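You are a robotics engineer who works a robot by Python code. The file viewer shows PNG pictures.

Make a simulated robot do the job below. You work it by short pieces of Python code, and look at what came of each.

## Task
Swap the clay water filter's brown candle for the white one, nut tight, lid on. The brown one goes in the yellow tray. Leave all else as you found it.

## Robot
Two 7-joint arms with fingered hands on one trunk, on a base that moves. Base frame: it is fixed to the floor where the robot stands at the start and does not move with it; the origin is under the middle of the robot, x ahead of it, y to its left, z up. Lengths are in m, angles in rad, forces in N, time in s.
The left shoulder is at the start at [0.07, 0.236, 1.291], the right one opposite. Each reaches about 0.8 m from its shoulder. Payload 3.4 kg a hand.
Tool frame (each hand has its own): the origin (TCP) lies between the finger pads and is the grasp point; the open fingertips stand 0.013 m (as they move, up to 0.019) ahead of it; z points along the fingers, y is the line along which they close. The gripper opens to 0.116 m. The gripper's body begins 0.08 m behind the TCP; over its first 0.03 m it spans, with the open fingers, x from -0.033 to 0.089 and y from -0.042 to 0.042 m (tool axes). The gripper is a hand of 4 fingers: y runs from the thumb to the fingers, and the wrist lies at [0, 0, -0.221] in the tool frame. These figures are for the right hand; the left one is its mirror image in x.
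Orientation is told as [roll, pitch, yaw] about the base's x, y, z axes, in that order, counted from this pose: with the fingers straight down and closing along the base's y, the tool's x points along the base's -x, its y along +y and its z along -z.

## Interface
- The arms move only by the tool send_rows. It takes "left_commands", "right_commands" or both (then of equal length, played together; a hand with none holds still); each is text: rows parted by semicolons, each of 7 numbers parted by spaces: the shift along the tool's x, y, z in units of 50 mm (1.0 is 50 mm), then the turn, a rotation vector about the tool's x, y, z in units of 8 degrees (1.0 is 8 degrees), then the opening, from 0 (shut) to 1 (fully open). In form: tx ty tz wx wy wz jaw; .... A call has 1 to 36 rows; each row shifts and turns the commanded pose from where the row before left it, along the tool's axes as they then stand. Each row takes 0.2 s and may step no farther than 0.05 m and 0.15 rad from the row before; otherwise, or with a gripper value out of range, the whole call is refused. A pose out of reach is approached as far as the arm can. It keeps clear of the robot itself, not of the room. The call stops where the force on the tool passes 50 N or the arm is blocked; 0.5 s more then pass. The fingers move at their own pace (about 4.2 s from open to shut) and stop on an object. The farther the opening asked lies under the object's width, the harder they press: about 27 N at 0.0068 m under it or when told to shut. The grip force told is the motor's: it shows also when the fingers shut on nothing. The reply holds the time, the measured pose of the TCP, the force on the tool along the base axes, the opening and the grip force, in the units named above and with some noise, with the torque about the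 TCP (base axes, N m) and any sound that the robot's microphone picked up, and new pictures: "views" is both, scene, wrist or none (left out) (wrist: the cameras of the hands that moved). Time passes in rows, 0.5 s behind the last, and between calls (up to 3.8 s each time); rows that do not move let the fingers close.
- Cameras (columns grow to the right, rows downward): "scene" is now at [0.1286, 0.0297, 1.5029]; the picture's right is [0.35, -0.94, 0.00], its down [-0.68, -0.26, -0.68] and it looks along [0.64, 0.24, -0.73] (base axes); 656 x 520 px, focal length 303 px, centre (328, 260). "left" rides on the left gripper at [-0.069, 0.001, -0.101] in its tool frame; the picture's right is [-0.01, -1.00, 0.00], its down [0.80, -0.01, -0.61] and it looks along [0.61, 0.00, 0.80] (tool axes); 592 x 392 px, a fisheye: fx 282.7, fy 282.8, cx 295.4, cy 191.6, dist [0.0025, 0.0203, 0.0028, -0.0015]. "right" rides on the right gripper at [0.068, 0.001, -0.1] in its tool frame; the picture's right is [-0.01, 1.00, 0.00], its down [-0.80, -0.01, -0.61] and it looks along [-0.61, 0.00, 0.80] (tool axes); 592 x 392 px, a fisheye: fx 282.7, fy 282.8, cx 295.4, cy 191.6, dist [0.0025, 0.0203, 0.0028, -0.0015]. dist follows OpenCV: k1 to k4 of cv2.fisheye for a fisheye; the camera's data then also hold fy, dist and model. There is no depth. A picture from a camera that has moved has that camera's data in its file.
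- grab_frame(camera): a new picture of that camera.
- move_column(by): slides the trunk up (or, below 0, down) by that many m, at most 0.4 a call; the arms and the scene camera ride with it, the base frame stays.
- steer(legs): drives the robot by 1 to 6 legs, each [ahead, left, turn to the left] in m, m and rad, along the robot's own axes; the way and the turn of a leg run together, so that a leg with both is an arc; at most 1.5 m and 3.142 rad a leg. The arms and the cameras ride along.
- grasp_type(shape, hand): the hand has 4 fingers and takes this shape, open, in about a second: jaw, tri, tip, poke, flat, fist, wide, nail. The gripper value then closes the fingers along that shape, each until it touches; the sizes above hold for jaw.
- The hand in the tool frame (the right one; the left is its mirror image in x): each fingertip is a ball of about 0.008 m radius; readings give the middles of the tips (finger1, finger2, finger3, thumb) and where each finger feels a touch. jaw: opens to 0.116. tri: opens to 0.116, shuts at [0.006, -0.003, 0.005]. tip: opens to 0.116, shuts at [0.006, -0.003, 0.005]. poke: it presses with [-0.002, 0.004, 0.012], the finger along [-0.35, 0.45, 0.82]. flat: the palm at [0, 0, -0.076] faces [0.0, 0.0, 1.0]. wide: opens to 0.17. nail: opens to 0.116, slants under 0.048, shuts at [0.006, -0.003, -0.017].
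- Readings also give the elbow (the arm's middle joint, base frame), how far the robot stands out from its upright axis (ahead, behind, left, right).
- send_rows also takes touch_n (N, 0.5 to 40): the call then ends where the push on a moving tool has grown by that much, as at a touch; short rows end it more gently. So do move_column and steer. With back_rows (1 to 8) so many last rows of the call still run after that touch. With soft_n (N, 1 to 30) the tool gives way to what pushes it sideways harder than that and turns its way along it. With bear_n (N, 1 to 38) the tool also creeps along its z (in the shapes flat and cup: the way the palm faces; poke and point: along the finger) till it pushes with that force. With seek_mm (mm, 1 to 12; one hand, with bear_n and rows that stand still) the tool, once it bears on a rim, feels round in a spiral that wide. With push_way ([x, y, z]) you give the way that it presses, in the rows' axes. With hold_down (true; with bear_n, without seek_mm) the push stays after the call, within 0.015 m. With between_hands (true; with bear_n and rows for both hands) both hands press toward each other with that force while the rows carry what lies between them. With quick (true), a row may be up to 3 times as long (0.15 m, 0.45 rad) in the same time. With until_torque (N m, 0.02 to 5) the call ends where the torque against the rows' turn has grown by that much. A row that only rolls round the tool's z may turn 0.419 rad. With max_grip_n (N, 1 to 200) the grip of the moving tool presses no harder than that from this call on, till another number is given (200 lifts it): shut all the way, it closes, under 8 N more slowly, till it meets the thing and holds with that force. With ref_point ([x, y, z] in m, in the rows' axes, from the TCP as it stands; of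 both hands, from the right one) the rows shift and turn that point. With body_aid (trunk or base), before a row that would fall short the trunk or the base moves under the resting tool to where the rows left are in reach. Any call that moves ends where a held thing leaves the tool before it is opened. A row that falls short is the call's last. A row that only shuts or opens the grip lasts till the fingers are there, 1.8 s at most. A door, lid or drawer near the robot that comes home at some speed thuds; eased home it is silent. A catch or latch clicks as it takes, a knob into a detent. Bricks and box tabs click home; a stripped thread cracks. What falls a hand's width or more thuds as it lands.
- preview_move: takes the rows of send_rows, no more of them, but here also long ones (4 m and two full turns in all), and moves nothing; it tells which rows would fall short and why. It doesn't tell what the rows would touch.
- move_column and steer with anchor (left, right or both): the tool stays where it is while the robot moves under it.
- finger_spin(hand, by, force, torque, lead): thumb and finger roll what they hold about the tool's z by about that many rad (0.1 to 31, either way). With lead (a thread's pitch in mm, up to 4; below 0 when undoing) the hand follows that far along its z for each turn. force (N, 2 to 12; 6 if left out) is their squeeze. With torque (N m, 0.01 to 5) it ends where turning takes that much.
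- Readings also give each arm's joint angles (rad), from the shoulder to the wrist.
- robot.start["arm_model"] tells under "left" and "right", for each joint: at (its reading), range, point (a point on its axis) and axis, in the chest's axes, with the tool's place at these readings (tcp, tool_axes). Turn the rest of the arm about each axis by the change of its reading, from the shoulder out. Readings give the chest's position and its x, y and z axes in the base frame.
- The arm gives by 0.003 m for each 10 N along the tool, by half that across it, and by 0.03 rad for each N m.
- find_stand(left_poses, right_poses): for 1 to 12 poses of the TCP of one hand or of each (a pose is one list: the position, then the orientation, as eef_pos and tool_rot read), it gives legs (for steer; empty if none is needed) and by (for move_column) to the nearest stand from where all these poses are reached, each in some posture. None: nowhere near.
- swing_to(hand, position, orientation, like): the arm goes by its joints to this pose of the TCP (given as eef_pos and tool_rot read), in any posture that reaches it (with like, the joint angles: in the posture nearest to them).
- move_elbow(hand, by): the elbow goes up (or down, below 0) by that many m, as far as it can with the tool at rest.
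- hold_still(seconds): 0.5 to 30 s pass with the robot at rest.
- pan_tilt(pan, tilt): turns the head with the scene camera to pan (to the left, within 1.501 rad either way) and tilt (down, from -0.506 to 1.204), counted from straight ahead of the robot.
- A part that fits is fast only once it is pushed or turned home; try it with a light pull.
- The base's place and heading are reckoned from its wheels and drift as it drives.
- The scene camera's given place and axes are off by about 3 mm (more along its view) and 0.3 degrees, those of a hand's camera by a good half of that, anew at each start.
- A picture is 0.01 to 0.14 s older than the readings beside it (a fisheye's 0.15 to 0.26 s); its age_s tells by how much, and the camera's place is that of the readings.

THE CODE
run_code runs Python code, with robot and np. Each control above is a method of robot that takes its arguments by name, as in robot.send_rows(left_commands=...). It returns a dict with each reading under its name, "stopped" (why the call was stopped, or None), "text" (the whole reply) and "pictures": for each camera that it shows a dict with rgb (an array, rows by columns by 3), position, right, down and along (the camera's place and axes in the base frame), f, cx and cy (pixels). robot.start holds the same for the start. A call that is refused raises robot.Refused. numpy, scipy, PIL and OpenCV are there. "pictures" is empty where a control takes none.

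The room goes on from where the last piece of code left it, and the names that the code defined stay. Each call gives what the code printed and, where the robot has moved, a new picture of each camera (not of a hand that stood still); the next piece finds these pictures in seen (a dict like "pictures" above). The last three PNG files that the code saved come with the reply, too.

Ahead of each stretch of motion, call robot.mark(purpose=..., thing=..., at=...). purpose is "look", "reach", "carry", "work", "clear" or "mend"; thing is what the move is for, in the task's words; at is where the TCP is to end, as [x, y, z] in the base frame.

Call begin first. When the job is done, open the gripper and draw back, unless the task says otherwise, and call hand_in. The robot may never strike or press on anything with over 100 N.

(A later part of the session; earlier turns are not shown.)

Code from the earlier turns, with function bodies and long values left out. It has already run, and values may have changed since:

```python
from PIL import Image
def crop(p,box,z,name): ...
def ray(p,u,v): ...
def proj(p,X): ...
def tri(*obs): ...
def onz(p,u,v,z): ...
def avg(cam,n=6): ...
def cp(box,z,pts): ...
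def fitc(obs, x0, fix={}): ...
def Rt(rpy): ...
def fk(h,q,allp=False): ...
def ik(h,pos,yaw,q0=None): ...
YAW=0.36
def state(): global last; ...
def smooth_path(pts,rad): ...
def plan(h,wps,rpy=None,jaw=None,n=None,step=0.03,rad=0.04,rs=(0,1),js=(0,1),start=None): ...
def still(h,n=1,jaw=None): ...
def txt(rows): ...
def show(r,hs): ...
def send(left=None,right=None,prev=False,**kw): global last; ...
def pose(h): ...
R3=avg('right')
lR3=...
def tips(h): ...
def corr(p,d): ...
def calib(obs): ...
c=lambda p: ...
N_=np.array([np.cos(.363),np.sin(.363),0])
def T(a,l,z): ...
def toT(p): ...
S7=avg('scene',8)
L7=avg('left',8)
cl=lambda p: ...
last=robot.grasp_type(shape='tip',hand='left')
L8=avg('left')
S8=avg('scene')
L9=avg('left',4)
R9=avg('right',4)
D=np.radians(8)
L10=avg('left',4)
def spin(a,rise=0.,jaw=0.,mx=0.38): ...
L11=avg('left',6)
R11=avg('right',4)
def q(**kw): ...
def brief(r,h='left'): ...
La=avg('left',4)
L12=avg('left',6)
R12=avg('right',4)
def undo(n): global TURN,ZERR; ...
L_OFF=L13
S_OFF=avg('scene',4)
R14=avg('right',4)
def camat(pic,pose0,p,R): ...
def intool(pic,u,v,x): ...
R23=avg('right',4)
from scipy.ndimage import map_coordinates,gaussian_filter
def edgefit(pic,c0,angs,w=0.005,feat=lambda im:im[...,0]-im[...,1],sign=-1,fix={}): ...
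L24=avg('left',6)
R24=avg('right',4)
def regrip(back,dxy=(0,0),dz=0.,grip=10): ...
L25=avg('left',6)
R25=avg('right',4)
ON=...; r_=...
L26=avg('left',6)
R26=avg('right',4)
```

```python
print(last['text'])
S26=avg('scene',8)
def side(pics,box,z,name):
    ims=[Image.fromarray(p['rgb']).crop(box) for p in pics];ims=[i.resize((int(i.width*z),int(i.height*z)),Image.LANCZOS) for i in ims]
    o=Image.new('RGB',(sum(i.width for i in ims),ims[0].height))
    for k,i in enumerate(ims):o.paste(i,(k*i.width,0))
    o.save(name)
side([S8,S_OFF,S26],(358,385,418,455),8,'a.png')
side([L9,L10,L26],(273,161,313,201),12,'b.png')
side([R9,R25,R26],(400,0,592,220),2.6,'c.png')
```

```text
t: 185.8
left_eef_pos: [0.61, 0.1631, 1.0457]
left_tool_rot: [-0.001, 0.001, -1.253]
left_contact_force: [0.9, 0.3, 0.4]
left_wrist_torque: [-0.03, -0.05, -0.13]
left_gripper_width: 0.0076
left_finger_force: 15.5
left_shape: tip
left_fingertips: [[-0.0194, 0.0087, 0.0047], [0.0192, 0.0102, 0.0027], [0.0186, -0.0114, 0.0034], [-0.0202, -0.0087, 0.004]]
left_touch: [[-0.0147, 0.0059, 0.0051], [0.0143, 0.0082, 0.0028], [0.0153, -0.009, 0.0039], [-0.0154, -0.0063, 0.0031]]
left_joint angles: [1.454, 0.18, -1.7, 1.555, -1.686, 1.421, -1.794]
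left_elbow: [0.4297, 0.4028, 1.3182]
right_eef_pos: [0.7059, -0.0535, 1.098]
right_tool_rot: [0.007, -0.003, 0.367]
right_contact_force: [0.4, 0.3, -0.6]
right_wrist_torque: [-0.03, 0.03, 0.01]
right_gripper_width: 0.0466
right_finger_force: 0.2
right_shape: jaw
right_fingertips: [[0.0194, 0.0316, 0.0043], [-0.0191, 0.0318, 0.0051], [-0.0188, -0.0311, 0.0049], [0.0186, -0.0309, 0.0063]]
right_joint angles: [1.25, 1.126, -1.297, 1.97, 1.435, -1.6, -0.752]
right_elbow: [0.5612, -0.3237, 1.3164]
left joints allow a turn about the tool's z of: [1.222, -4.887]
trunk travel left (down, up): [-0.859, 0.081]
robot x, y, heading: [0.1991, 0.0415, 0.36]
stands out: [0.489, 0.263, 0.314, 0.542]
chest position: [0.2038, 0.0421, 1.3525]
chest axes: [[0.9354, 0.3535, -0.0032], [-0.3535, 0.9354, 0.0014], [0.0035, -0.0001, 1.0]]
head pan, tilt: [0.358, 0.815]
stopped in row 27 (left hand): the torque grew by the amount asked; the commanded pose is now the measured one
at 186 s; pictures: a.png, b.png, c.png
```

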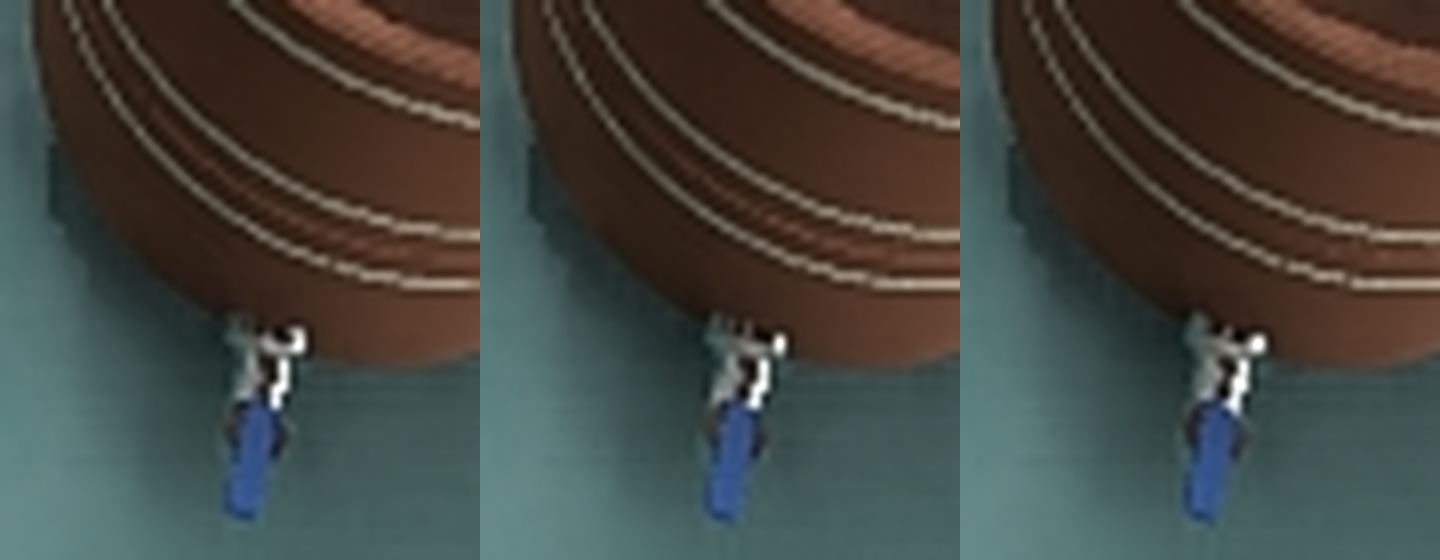

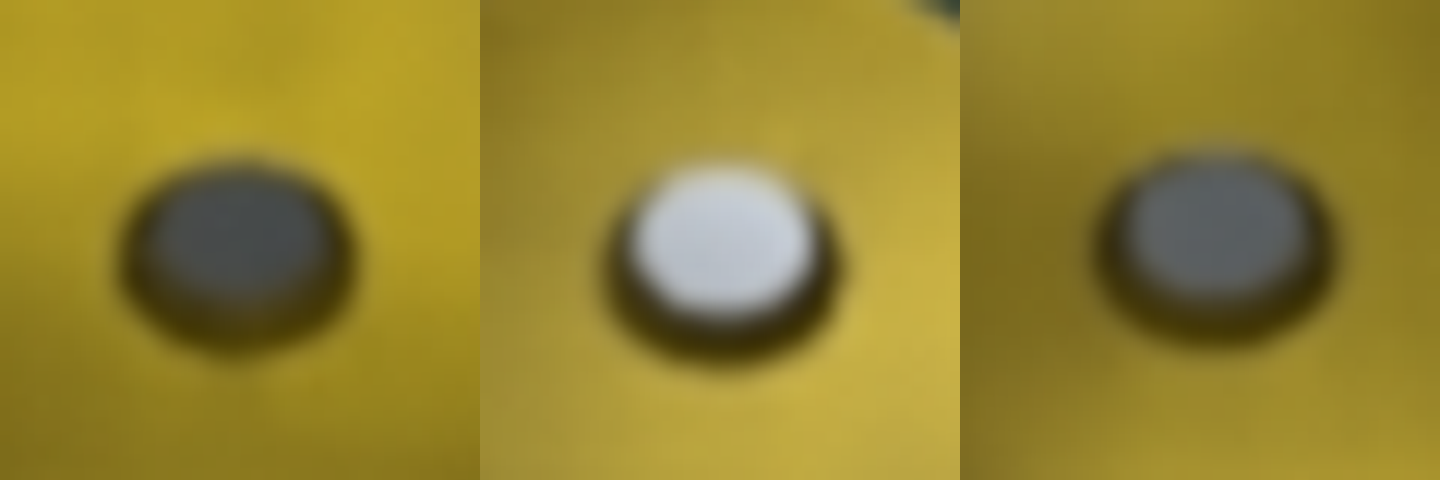

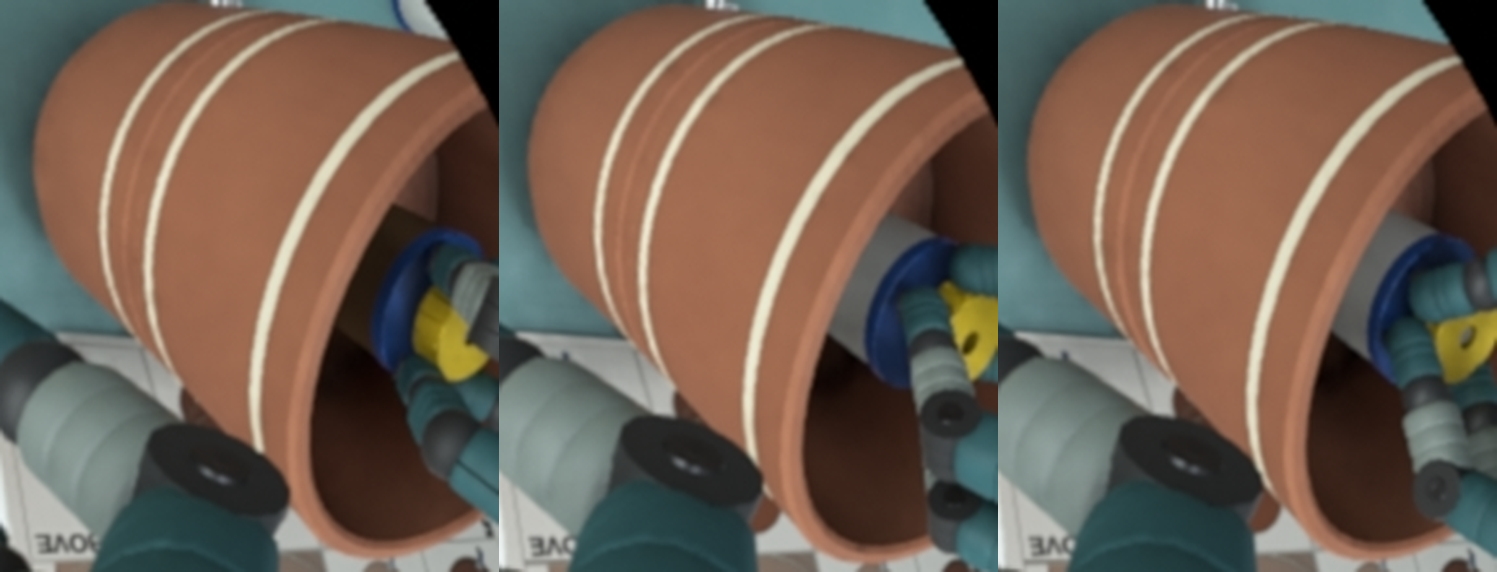

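```python
r_=q(left=[np.r_[0,0,0,0,0,0.02/D,0]]*18+still('left',2,0),until_torque=0.45,max_grip_n=18);brief(r_)
L27=avg('left',6);R27=avg('right',6)
side([L26,L27],(190,60,400,250),3.5,'a.png');side([R26,R27],(472,40,592,220),6,'b.png')
```

```text
191.4 None [0.6114, 0.1611, 1.0451] [0.0, -0.003, -1.601] F [1.54, -1.02, 0.13] T [-0.07, -0.02, 0.24] y [0.0087, 0.0079, -0.0114, -0.0076] g 18.1 q7 -2.145 []
at 191 s; pictures: scene, left, a.png, b.png
```

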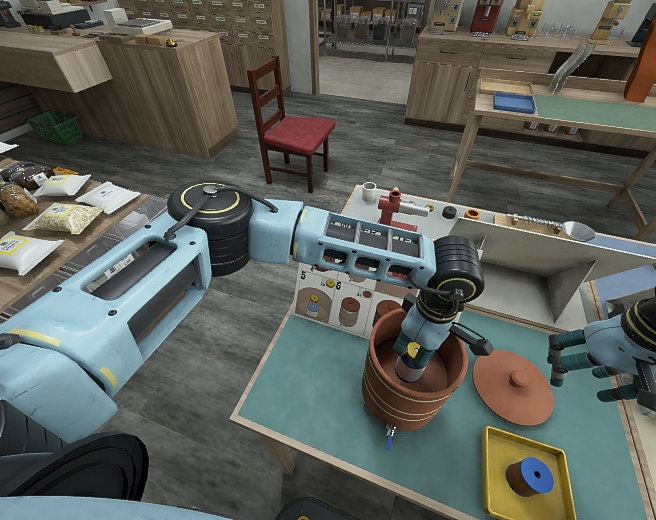

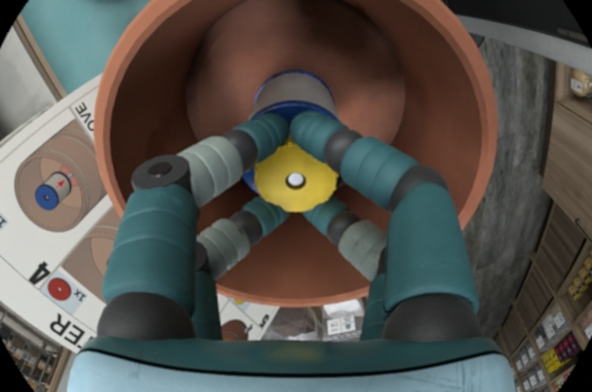

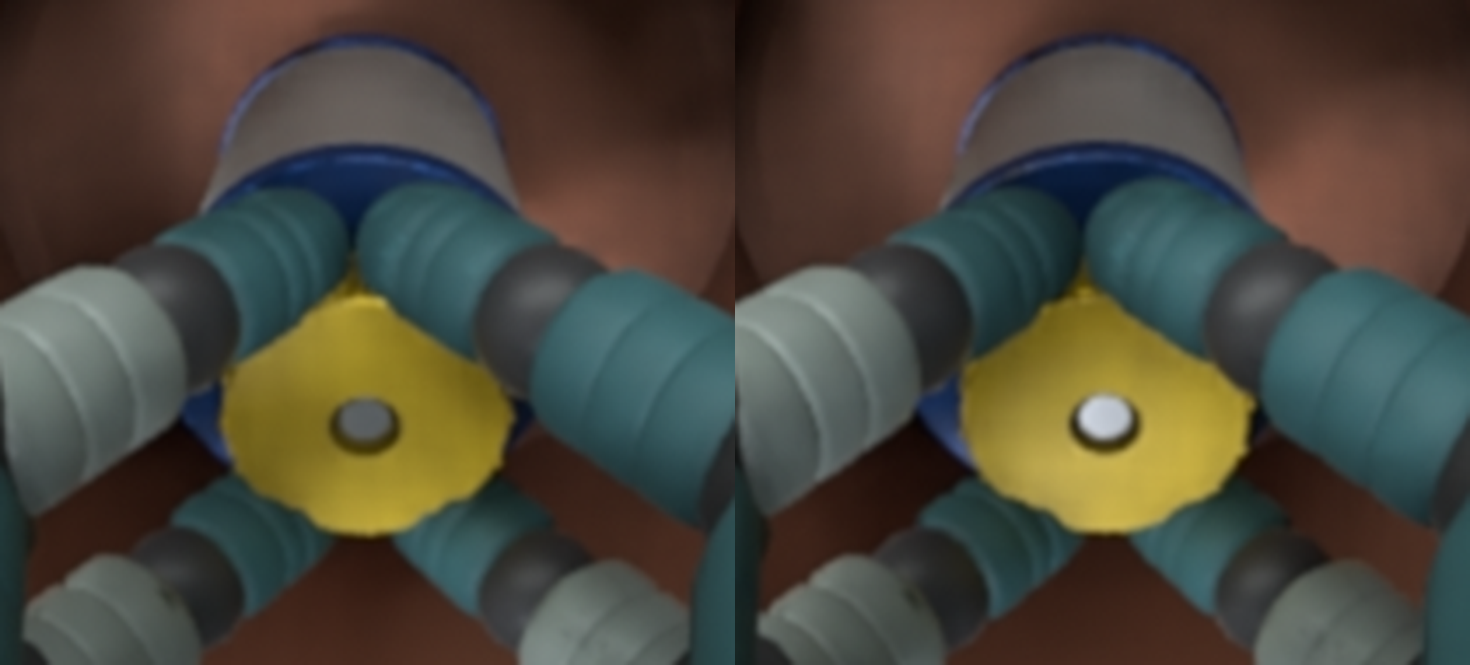

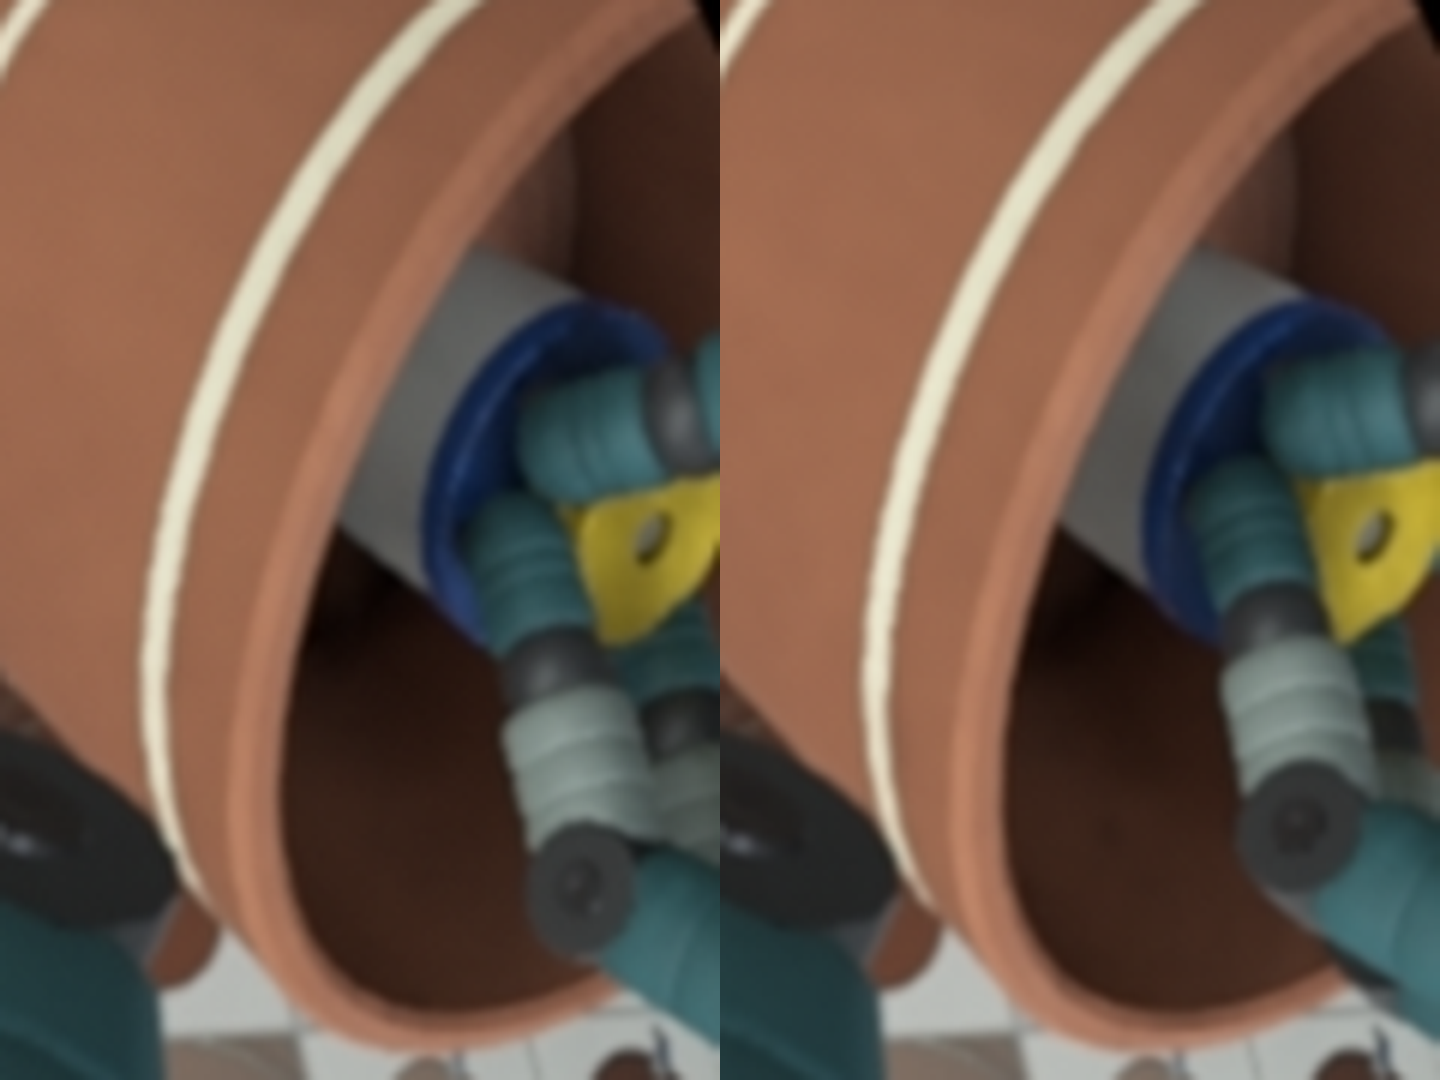

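```python
def facet(pic,r0,z,feat,sign,w=.004,Ns=range(20,100),c0=(.613,.161)):
    a0,_,_=edgefit(pic,[c0[0],c0[1],1.054,.087],np.radians(np.arange(0,360,2)),w=.007,fix={2:1.054})
    F=gaussian_filter(feat(pic['rgb'].astype(float)),.7);A=[];Rr_=[]
    for a in np.radians(np.arange(0,360,.25)):
        rr_=np.linspace(r0-w,r0+w,161)+(a0[3]-.088);X=np.c_[a0[0]+rr_*np.cos(a),a0[1]+rr_*np.sin(a),np.full(161,z)];uv=proj(pic,X)
        if uv.min()<2:continue
        g=sign*np.gradient(map_coordinates(F,[uv[:,1],uv[:,0]],order=1));g=gaussian_filter(g,6);k=g.argmax()
        if 25<k<135 and g[k]>0.3:
            ww=np.clip(g[k-25:k+26]-g[k]*.4,0,None);A.append(a);Rr_.append((ww*rr_[k-25:k+26]).sum()/ww.sum())
    A=np.array(A);Rr_=np.array(Rr_);res=np.zeros(len(A));ok=np.zeros(len(A),bool)
    for i,a in enumerate(A):
        dA=(A-a+np.pi)%(2*np.pi)-np.pi;m=abs(dA)<np.radians(9)
        if m.sum()>66:
            pf=np.polyfit(dA[m],Rr_[m],1);res[i]=Rr_[i]-pf[1];ok[i]=np.std(Rr_[m]-np.polyval(pf,dA[m]))<.0003
    sp={n:(res[ok]*np.exp(1j*n*A[ok])).mean()*2 for n in Ns}
    return sp,ok.sum(),a0
rg=lambda im:im[...,0]-im[...,1]
for n,pic in [('L8',L8),('L9',L9),('L10',L10),('L11',L11),('La',La),('L12',L12),('OFF',L_OFF),('L24',L24),('L25',L25),('L26',L26),('L27',L27)]:
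    sp,k,a0=facet(cl(pic),.088,1.054,rg,-1);nb=max(sp,key=lambda n:abs(sp[n]))
    print(n,k,nb,round(abs(sp[nb])*1000,3),{m:(round(abs(sp[m])*1000,3),round(np.degrees(np.angle(sp[m]))/m,2)) for m in (32,36,40,48,64)},a0[:2])
```

```text
L8 538 25 0.071 {32: (np.float64(0.029), np.float64(-3.09)), 36: (np.float64(0.028), np.float64(-1.84)), 40: (np.float64(0.003), np.float64(2.36)), 48: (np.float64(0.054), np.float64(-1.91)), 64: (np.float64(0.01), np.float64(0.53))} [0.6088 0.1631]
L9 437 48 0.086 {32: (np.float64(0.034), np.float64(-5.37)), 36: (np.float64(0.057), np.float64(-3.69)), 40: (np.float64(0.034), np.float64(-0.58)), 48: (np.float64(0.086), np.float64(-2.07)), 64: (np.float64(0.019), np.float64(2.27))} [0.6075 0.1616]
L10 275 48 0.063 {32: (np.float64(0.061), np.float64(3.43)), 36: (np.float64(0.015), np.float64(3.1)), 40: (np.float64(0.055), np.float64(-3.6)), 48: (np.float64(0.063), np.float64(-1.21)), 64: (np.float64(0.02), np.float64(2.01))} [0.608  0.1578]
L11 308 49 0.079 {32: (np.float64(0.043), np.float64(-1.61)), 36: (np.float64(0.028), np.float64(2.72)), 40: (np.float64(0.015), np.float64(3.23)), 48: (np.float64(0.054), np.float64(-1.17)), 64: (np.float64(0.017), np.float64(0.51))} [0.6156 0.1606]
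La 390 48 0.114 {32: (np.float64(0.017), np.float64(-0.96)), 36: (np.float64(0.06), np.float64(4.09)), 40: (np.float64(0.03), np.float64(3.07)), 48: (np.float64(0.114), np.float64(-2.3)), 64: (np.float64(0.009), np.float64(-1.14))} [0.6155 0.1635]
L12 297 29 0.065 {32: (np.float64(0.053), np.float64(-0.88)), 36: (np.float64(0.018), np.float64(2.86)), 40: (np.float64(0.02), np.float64(3.97)), 48: (np.float64(0.06), np.float64(-2.06)), 64: (np.float64(0.023), np.float64(-0.75))} [0.6152 0.1589]
OFF 276 45 0.078 {32: (np.float64(0.031), np.float64(-2.08)), 36: (np.float64(0.043), np.float64(-2.91)), 40: (np.float64(0.015), np.float64(4.38)), 48: (np.float64(0.071), np.float64(-1.92)), 64: (np.float64(0.043), np.float64(1.61))} [0.6153 0.1589]
L24 348 28 0.086 {32: (np.float64(0.05), np.float64(-1.05)), 36: (np.float64(0.051), np.float64(3.29)), 40: (np.float64(0.019), np.float64(3.88)), 48: (np.float64(0.058), np.float64(-1.87)), 64: (np.float64(0.015), np.float64(-1.09))} [0.6167 0.1599]
L25 405 29 0.09 {32: (np.float64(0.075), np.float64(-0.24)), 36: (np.float64(0.022), np.float64(-4.09)), 40: (np.float64(0.036), np.float64(2.79)), 48: (np.float64(0.077), np.float64(-2.22)), 64: (np.float64(0.014), np.float64(-0.73))} [0.6165 0.164 ]
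L26 459 38 0.07 {32: (np.float64(0.027), np.float64(1.74)), 36: (np.float64(0.031), np.float64(4.85)), 40: (np.float64(0.036), np.float64(-2.6)), 48: (np.float64(0.065), np.float64(-1.4)), 64: (np.float64(0.019), np.float64(1.59))} [0.6107 0.1659]
L27 517 48 0.086 {32: (np.float64(0.044), np.float64(-5.04)), 36: (np.float64(0.024), np.float64(-4.47)), 40: (np.float64(0.018), np.float64(-0.84)), 48: (np.float64(0.086), np.float64(-0.03)), 64: (np.float64(0.015), np.float64(-1.27))} [0.6125 0.1635]
at 191 s; pictures: none, as the robot has not moved
```

```python
def ringphase(pic):
    F=pic['rgb'].astype(float)[...,1];pts=[];A=[]
    for a in np.radians(np.arange(-125,-35,.25)):
        zz=np.linspace(1.022,1.05,141);X=np.c_[np.full(141,.611+.088*np.cos(a)),np.full(141,.162+.088*np.sin(a)),zz];uv=proj(pic,X)
        if uv.min()<2 or uv[:,0].max()>590:continue
        g=map_coordinates(F,[uv[:,1],uv[:,0]],order=3)
        if g.min()<40 or g.max()<170:continue
        w=np.clip(g-140,0,50)
        if w[0]>0 or w[-1]>0:continue
        A.append(a);pts.append((w*zz).sum()/w.sum())
    A=np.array(A);Z=np.array(pts);t=(A-A.mean())
    M=np.c_[np.vander(t,7),np.cos(48*A),np.sin(48*A)];s=np.linalg.lstsq(M,Z,rcond=None)[0]
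    return len(A),round(np.hypot(s[-2],s[-1])*1000,3),round(np.degrees(np.arctan2(s[-1],s[-2]))/48,2),round((Z-M@s).std()*1000,3)
for n,pic in [('R9',R9),('R11',R11),('R12',R12),('R14',R14)]:
    pp=dict(c(R9));pp['rgb']=pic['rgb'];print(n,ringphase(pp))
for n,pic in [('R23',R23),('R24',R24),('R25',R25),('R26',R26),('R27',R27)]:
    pp=dict(c(R23));pp['rgb']=pic['rgb'];print(n,ringphase(pp))
side([L26,L27],(245,135,345,225),7.5,'a.png')
```

```text
R9 (360, np.float64(0.018), np.float64(1.98), np.float64(0.124))
R11 (360, np.float64(0.025), np.float64(1.59), np.float64(0.095))
R12 (357, np.float64(0.02), np.float64(2.18), np.float64(0.116))
R14 (358, np.float64(0.027), np.float64(2.02), np.float64(0.101))
R23 (359, np.float64(0.009), np.float64(-1.2), np.float64(0.084))
R24 (349, np.float64(0.013), np.float64(1.49), np.float64(0.088))
R25 (360, np.float64(0.034), np.float64(2.03), np.float64(0.097))
R26 (313, np.float64(0.064), np.float64(-0.39), np.float64(0.074))
R27 (313, np.float64(0.032), np.float64(2.44), np.float64(0.072))
at 191 s; pictures: a.png
```

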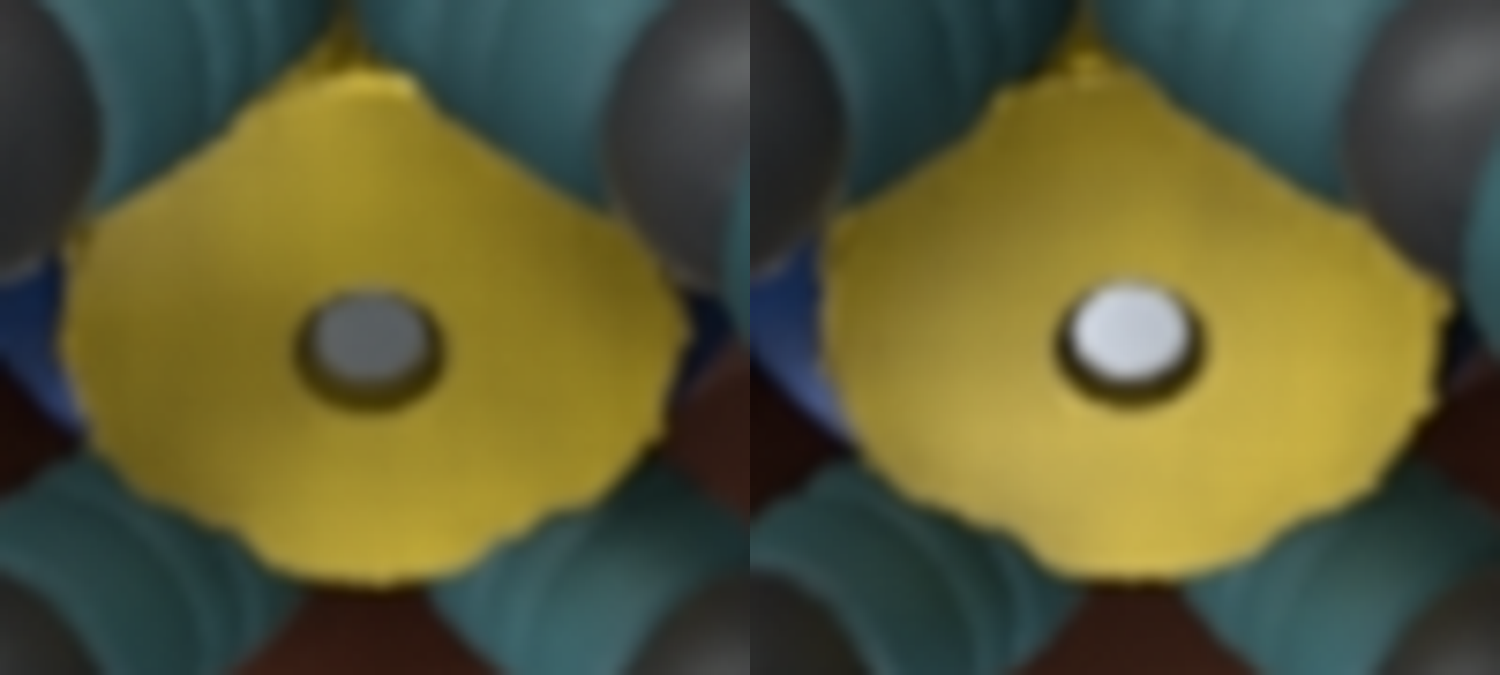

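```python
r_=q(left=still('left',2,0)+[np.r_[0,0,0,0,0,0.02/D,0]]*6+still('left',2,0),bear_n=10,max_grip_n=22);brief(r_)
L28=avg('left',8);R28=avg('right',6)
for n,pic in [('L27',L27),('L28',L28)]:
    sp,k,a0=facet(cl(pic),.088,1.054,rg,-1,Ns=[48]);print(n,k,round(abs(sp[48])*1000,3),round(np.degrees(np.angle(sp[48]))/48,2))
side([L27,L28],(245,135,345,225),7.5,'a.png');side([R27,R28],(472,40,592,220),6,'b.png')
```

```text
193.7 None [0.6113, 0.1621, 1.0443] [0.003, -0.006, -1.709] F [3.24, 1.67, 9.41] T [-0.23, -0.09, 0.45] y [0.0087, 0.0059, -0.0114, -0.0066] g 22.1 q7 -2.253 []
L27 517 0.086 -0.03
L28 465 0.054 -1.92
at 194 s; pictures: scene, left, a.png, b.png
```

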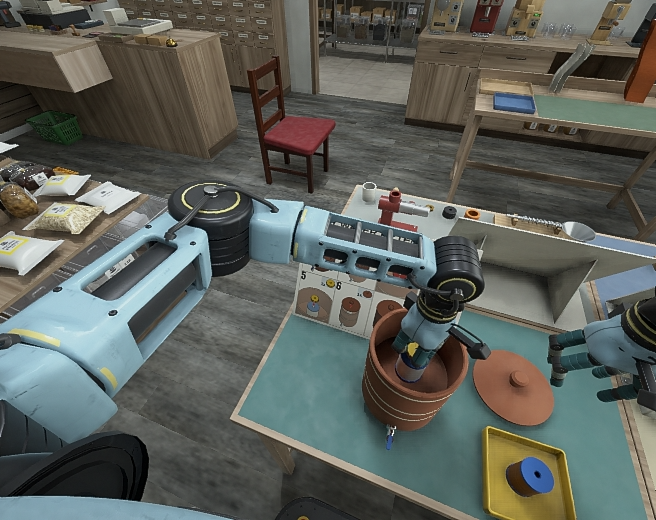

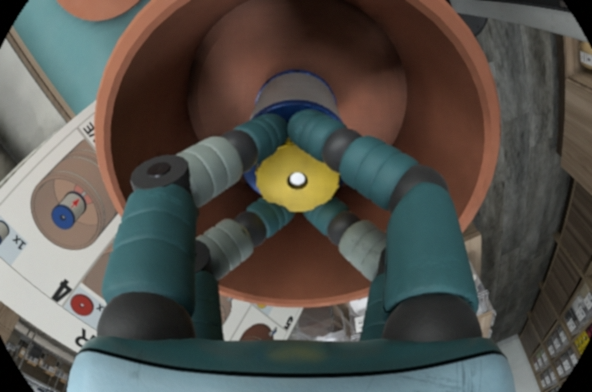

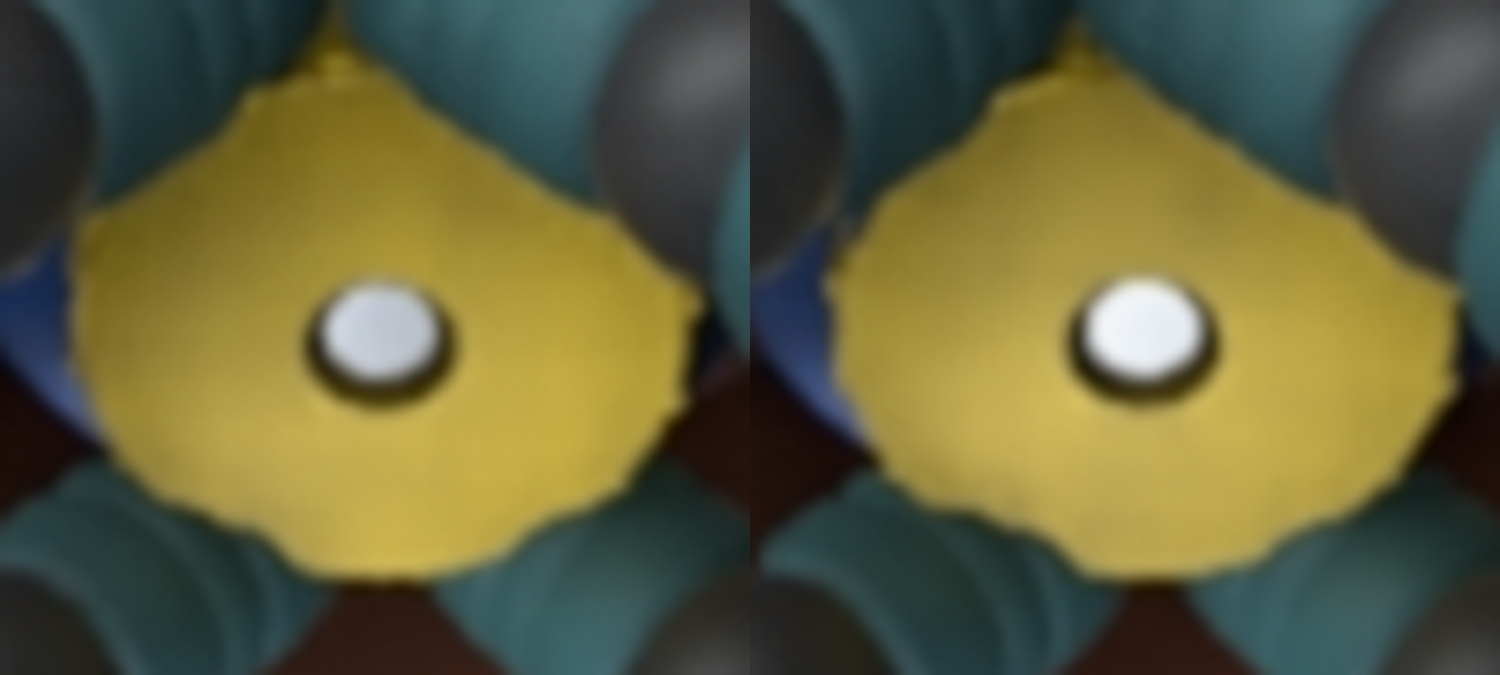

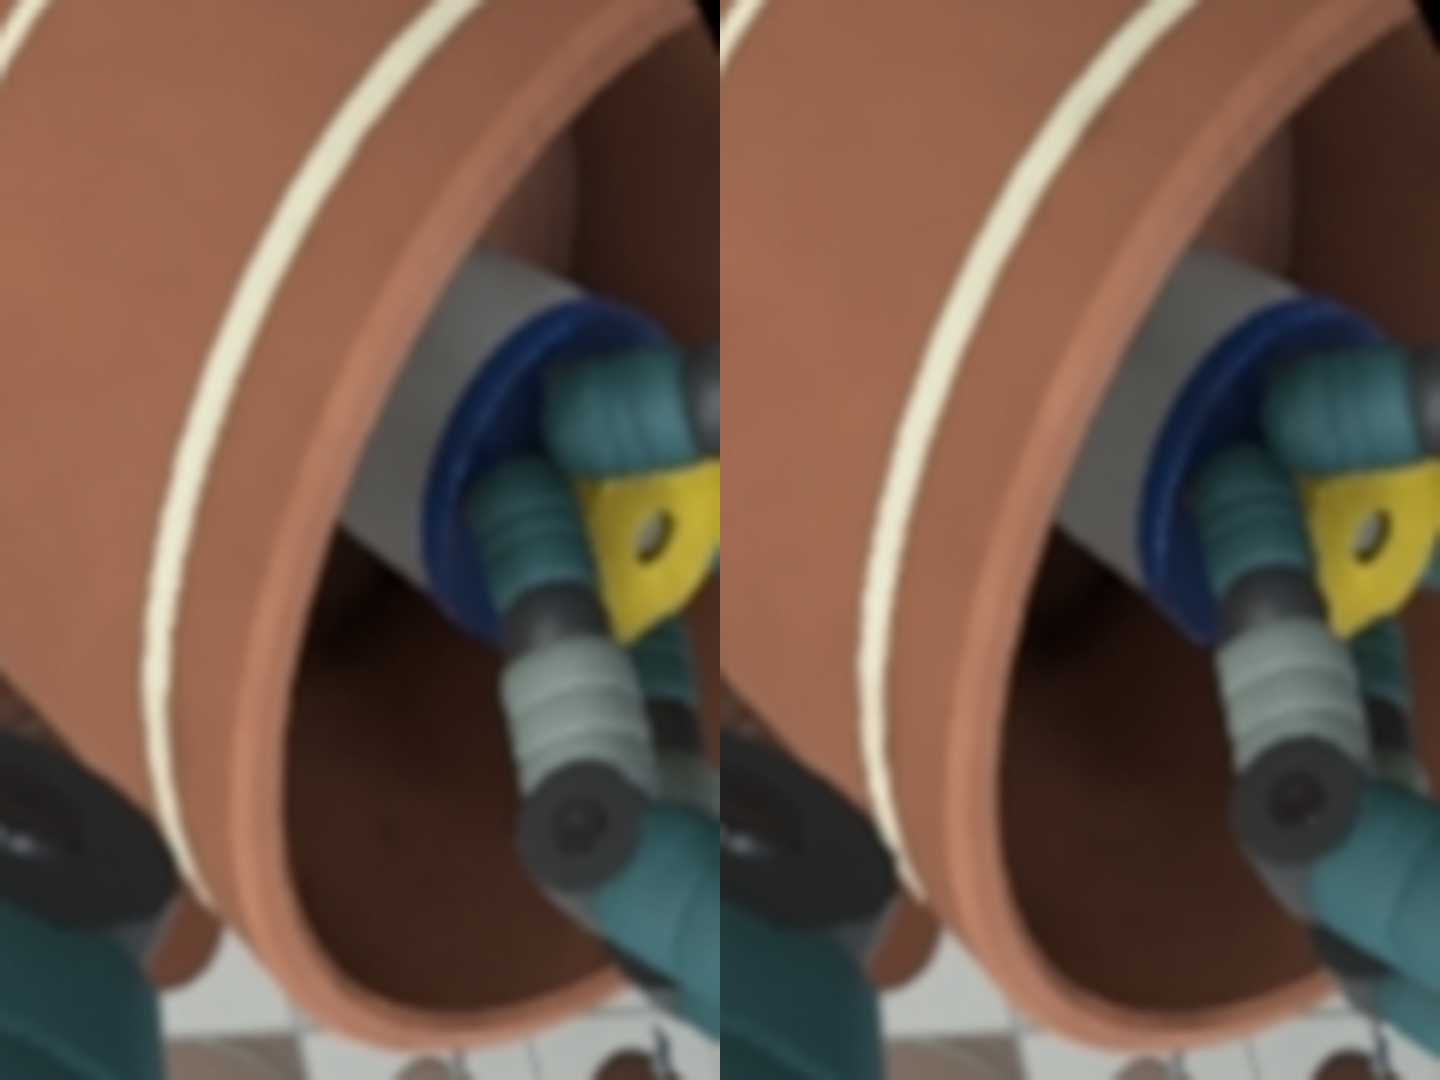

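```python
park=T(.575,.27,1.175)
robot.mark(purpose="clear",thing="nut",at=park.tolist())
r_=q(left=still('left',1,.3));brief(r_)
p,_=pose('left')
K=np.array([0.8003,-0.0346,0.871])+0.0045*N_
ll=plan('left',[p+[0,0,.08],park],[0,0,YAW],n=20,rad=.04)
rr=plan('right',[K+[0,0,.12],K+[0,0,.036]],[0,0,YAW],jaw=.4,n=13,rad=.07)
robot.mark(purpose="reach",thing="lid",at=(K+[0,0,.036]).tolist())
send(left=ll,right=rr)
R29=avg('right');L29=avg('left');S29=avg('scene')
crop(R29,(140,0,450,300),3.5,'a.png');side([L7,L29],(500,20,592,160),7,'b.png');side([S7,S29],(360,295,480,415),6,'c.png')
```

```text
196.1 None [0.6109, 0.1611, 1.0441] [0.0, -0.002, -1.725] F [-0.01, 0.38, -0.25] T [0.01, 0.0, -0.03] y [0.0256, 0.0258, -0.0252, -0.0251] g 0.0 q7 -2.272 []
t 201.3 stopped: None
  left_eef_pos: [0.441, 0.4576, 1.1725]
  left_tool_rot: [0.001, -0.004, 0.355]
  left_contact_force: [0.0, -0.4, -0.5]
  left_wrist_torque: [-0.02, 0.02, -0.03]
  left_gripper_width: 0.0361
  left_finger_force: 0.0
  left_shape: tip
  left_fingertips: [[-0.0193, 0.0256, 0.0038], [0.0192, 0.0258, 0.0042], [0.0191, -0.0252, 0.0041], [-0.0187, -0.0251, 0.0046]]
  left_joint angles: [1.632, 1.41, -1.491, 2.22, -1.482, 1.674, -0.763]
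  left_elbow: [0.1535, 0.5633, 1.3566]
  right_eef_pos: [0.8026, -0.0325, 0.9079]
  right_tool_rot: [-0.005, -0.002, 0.36]
  right_contact_force: [0.5, 0.7, 0.5]
  right_wrist_torque: [-0.01, -0.01, 0.01]
  right_gripper_width: 0.0466
  right_finger_force: 0.1
  right_shape: jaw
  right_fingertips: [[0.0194, 0.0316, 0.0043], [-0.0191, 0.0318, 0.0051], [-0.0188, -0.0311, 0.0049], [0.0186, -0.0309, 0.0063]]
  right_joint angles: [1.045, 0.684, -1.426, 1.127, 1.274, -1.223, -1.103]
  right_elbow: [0.5893, -0.2207, 1.2432]
  left joints allow a turn about the tool's z of: [2.094, -3.665]
  right joints allow a turn about the tool's z of: [4.189, -1.92]
  chest position: [0.2024, 0.0435, 1.3526]
at 201 s; pictures: scene, right, left, a.png, b.png, c.png
```

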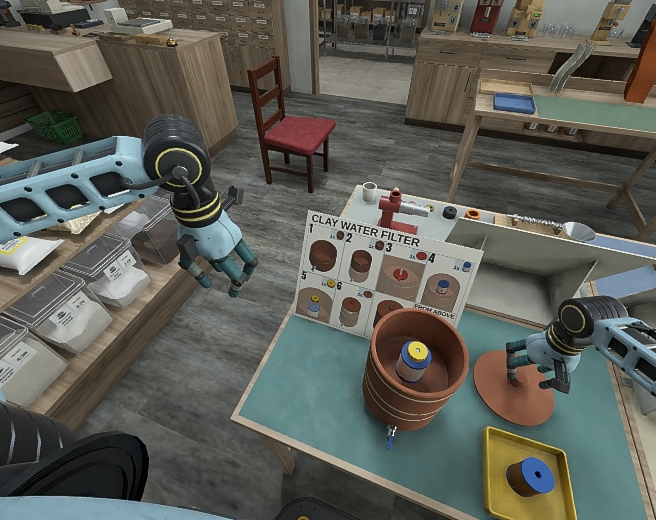

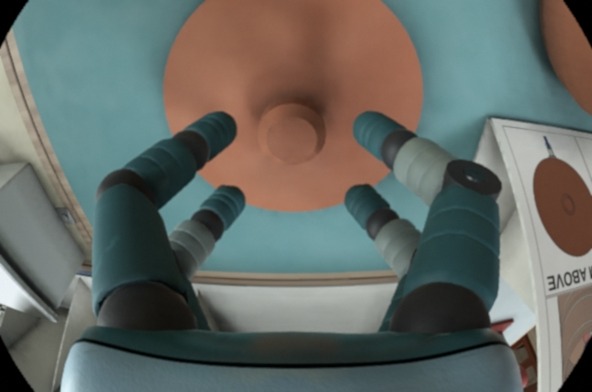

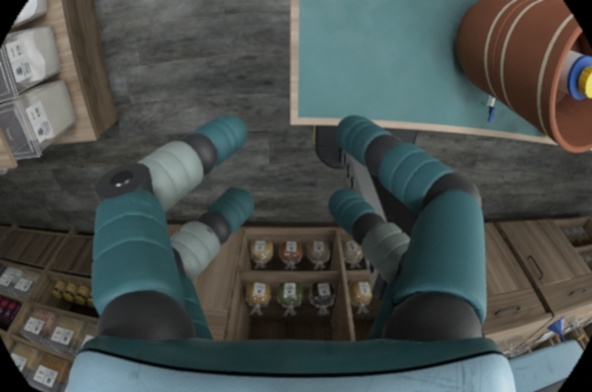

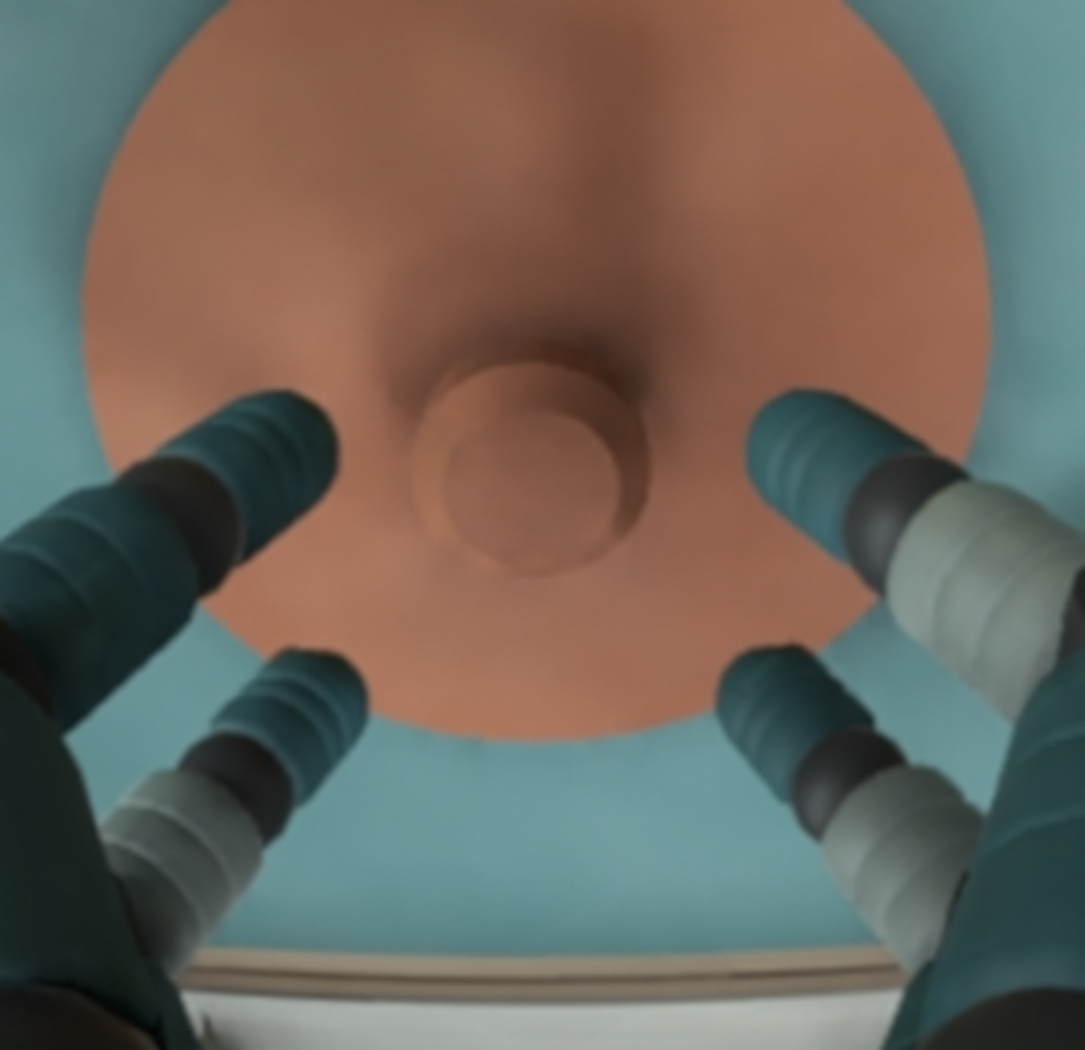

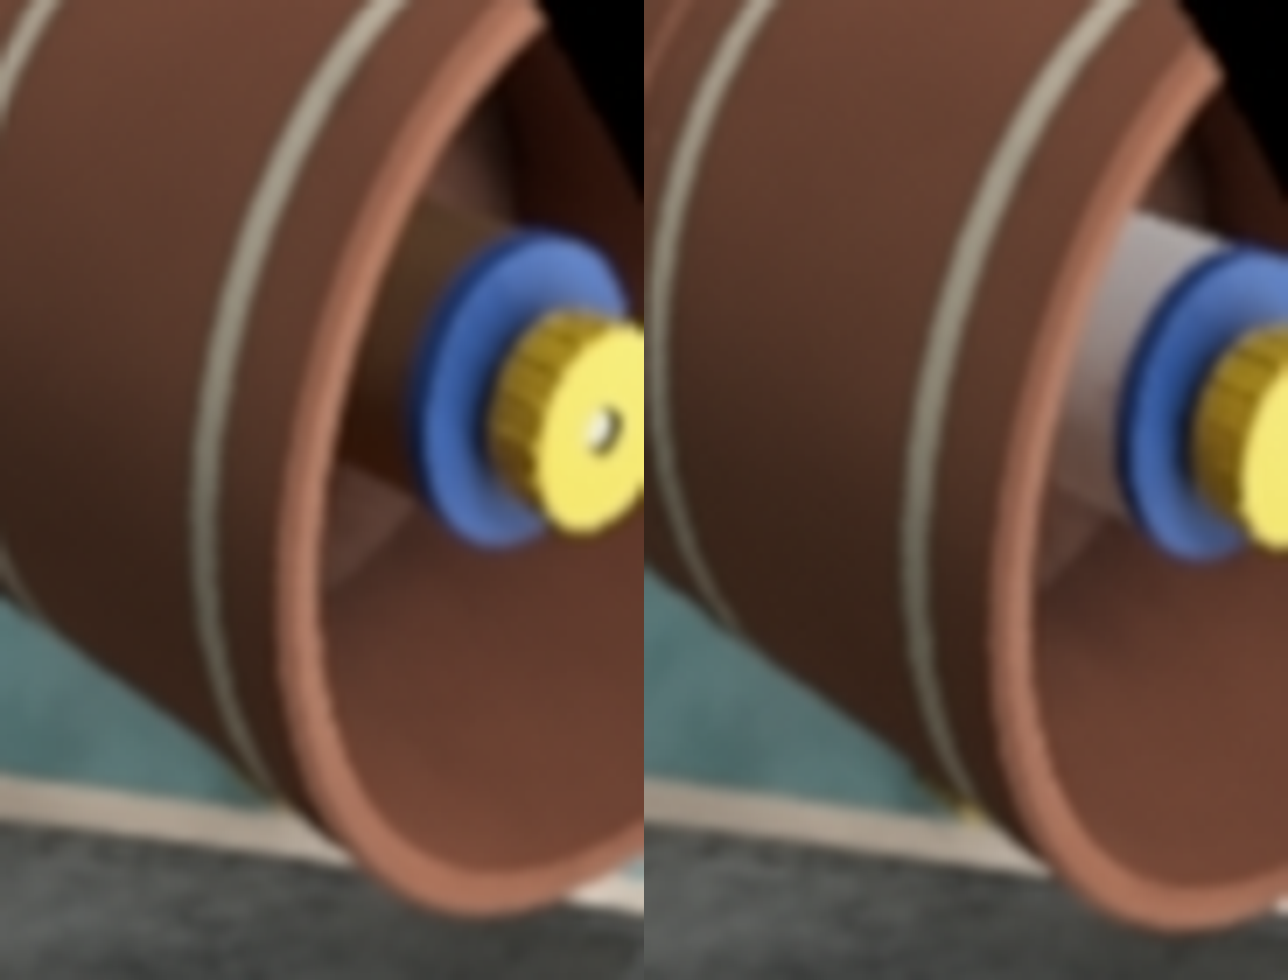

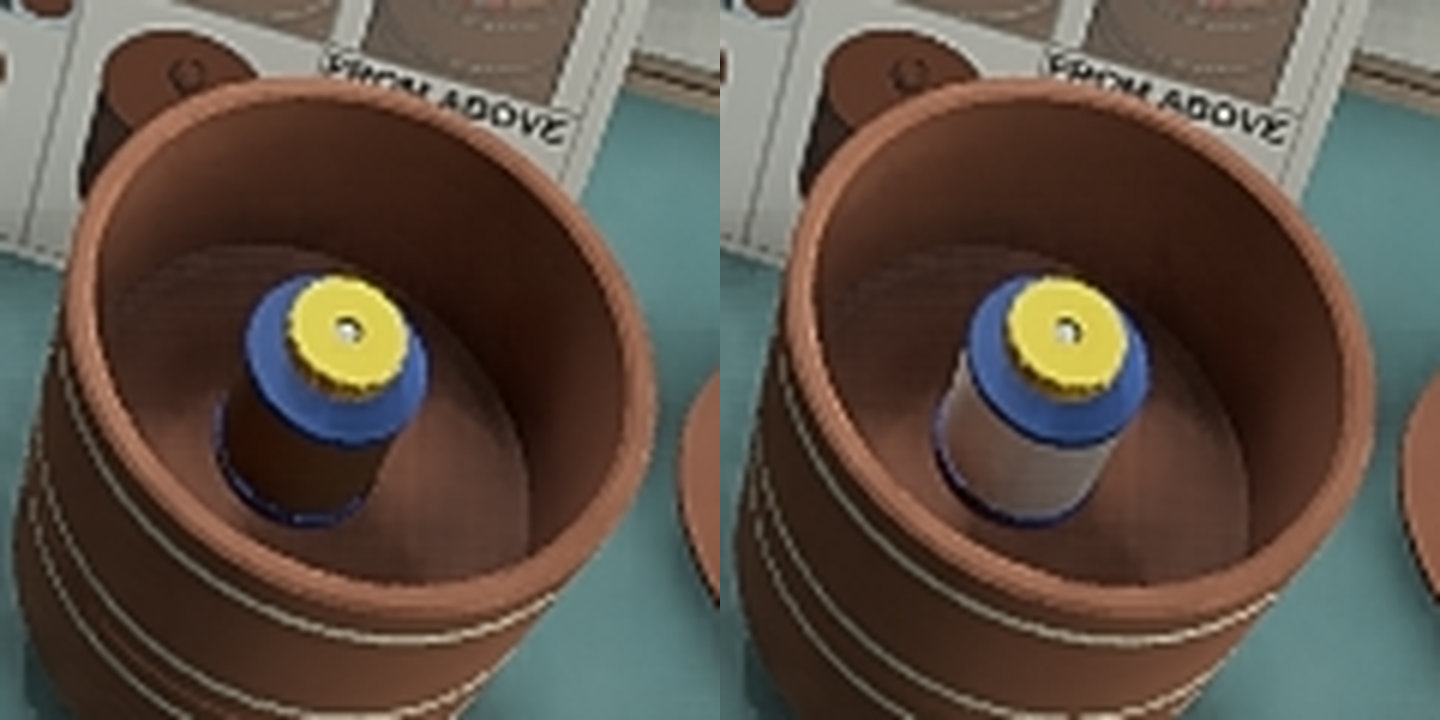

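```python
l29=cp((140,0),3.5,[(225,4),(150,88),(100,200),(81,310),(92,415),(112,468),(205,605),(255,655),(380,718),(540,743),(705,712),(815,655),(872,600),(972,460),(992,320),(975,205),(925,90),(850,5)])
a3=fitc([(c(R3),lR3)],[.61,.16,1.06,.089],{3:.089})[0];a29=fitc([(c(R29),l29)],[.8,-.03,.83,.089],{3:.089})[0];print(a3,a29)
k3=onz(c(R3),*cp((140,0),3.5,[(564,502)])[0],a3[2]+.042);k29=onz(c(R29),*cp((140,0),3.5,[(531,490)])[0],a29[2]+.042);print(k3,k29)
```

```text
[0.6091 0.1613 1.0634 0.089 ] [ 0.8028 -0.0332  0.8337  0.089 ]
[0.6102 0.1619 1.1054] [ 0.8042 -0.0328  0.8757]
at 201 s; pictures: none, as the robot has not moved
```

```python
tgt=[0.8046,-0.0326,0.8718]
robot.mark(purpose="reach",thing="lid",at=tgt)
send(right=plan('right',[tgt],[0,0,YAW],jaw=.3,n=5)+still('right',4,0),max_grip_n=22)
R30=avg('right');r30=last
crop(R30,(130,0,460,260),3.5,'a.png')
```

```text
t 205.2 stopped: None
  right_eef_pos: [0.8062, -0.0332, 0.8713]
  right_tool_rot: [-0.002, 0.005, 0.361]
  right_contact_force: [0.6, 0.2, -1.8]
  right_mean force: [0.26, 0.43, -0.13]
  right_wrist_torque: [0.02, 0.04, -0.04]
  right_gripper_width: 0.0152
  right_finger_force: 14.9
  right_shape: jaw
  right_fingertips: [[0.0184, 0.0171, 0.004], [-0.0186, 0.011, 0.0036], [-0.0196, -0.0082, 0.004], [0.0191, -0.0138, 0.0039]]
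  right_touch: [[0.0149, 0.0132, 0.0041], [-0.0146, 0.0083, 0.0043], [-0.0143, -0.0076, 0.0042], [0.0151, -0.0112, 0.0041]]
  right_joint angles: [0.995, 0.6, -1.424, 0.972, 1.271, -1.155, -1.169]
  right_elbow: [0.5875, -0.2037, 1.2252]
  right joints allow a turn about the tool's z of: [4.189, -1.745]
  chest position: [0.2028, 0.0435, 1.3529]
at 205 s; pictures: scene, right, a.png
```

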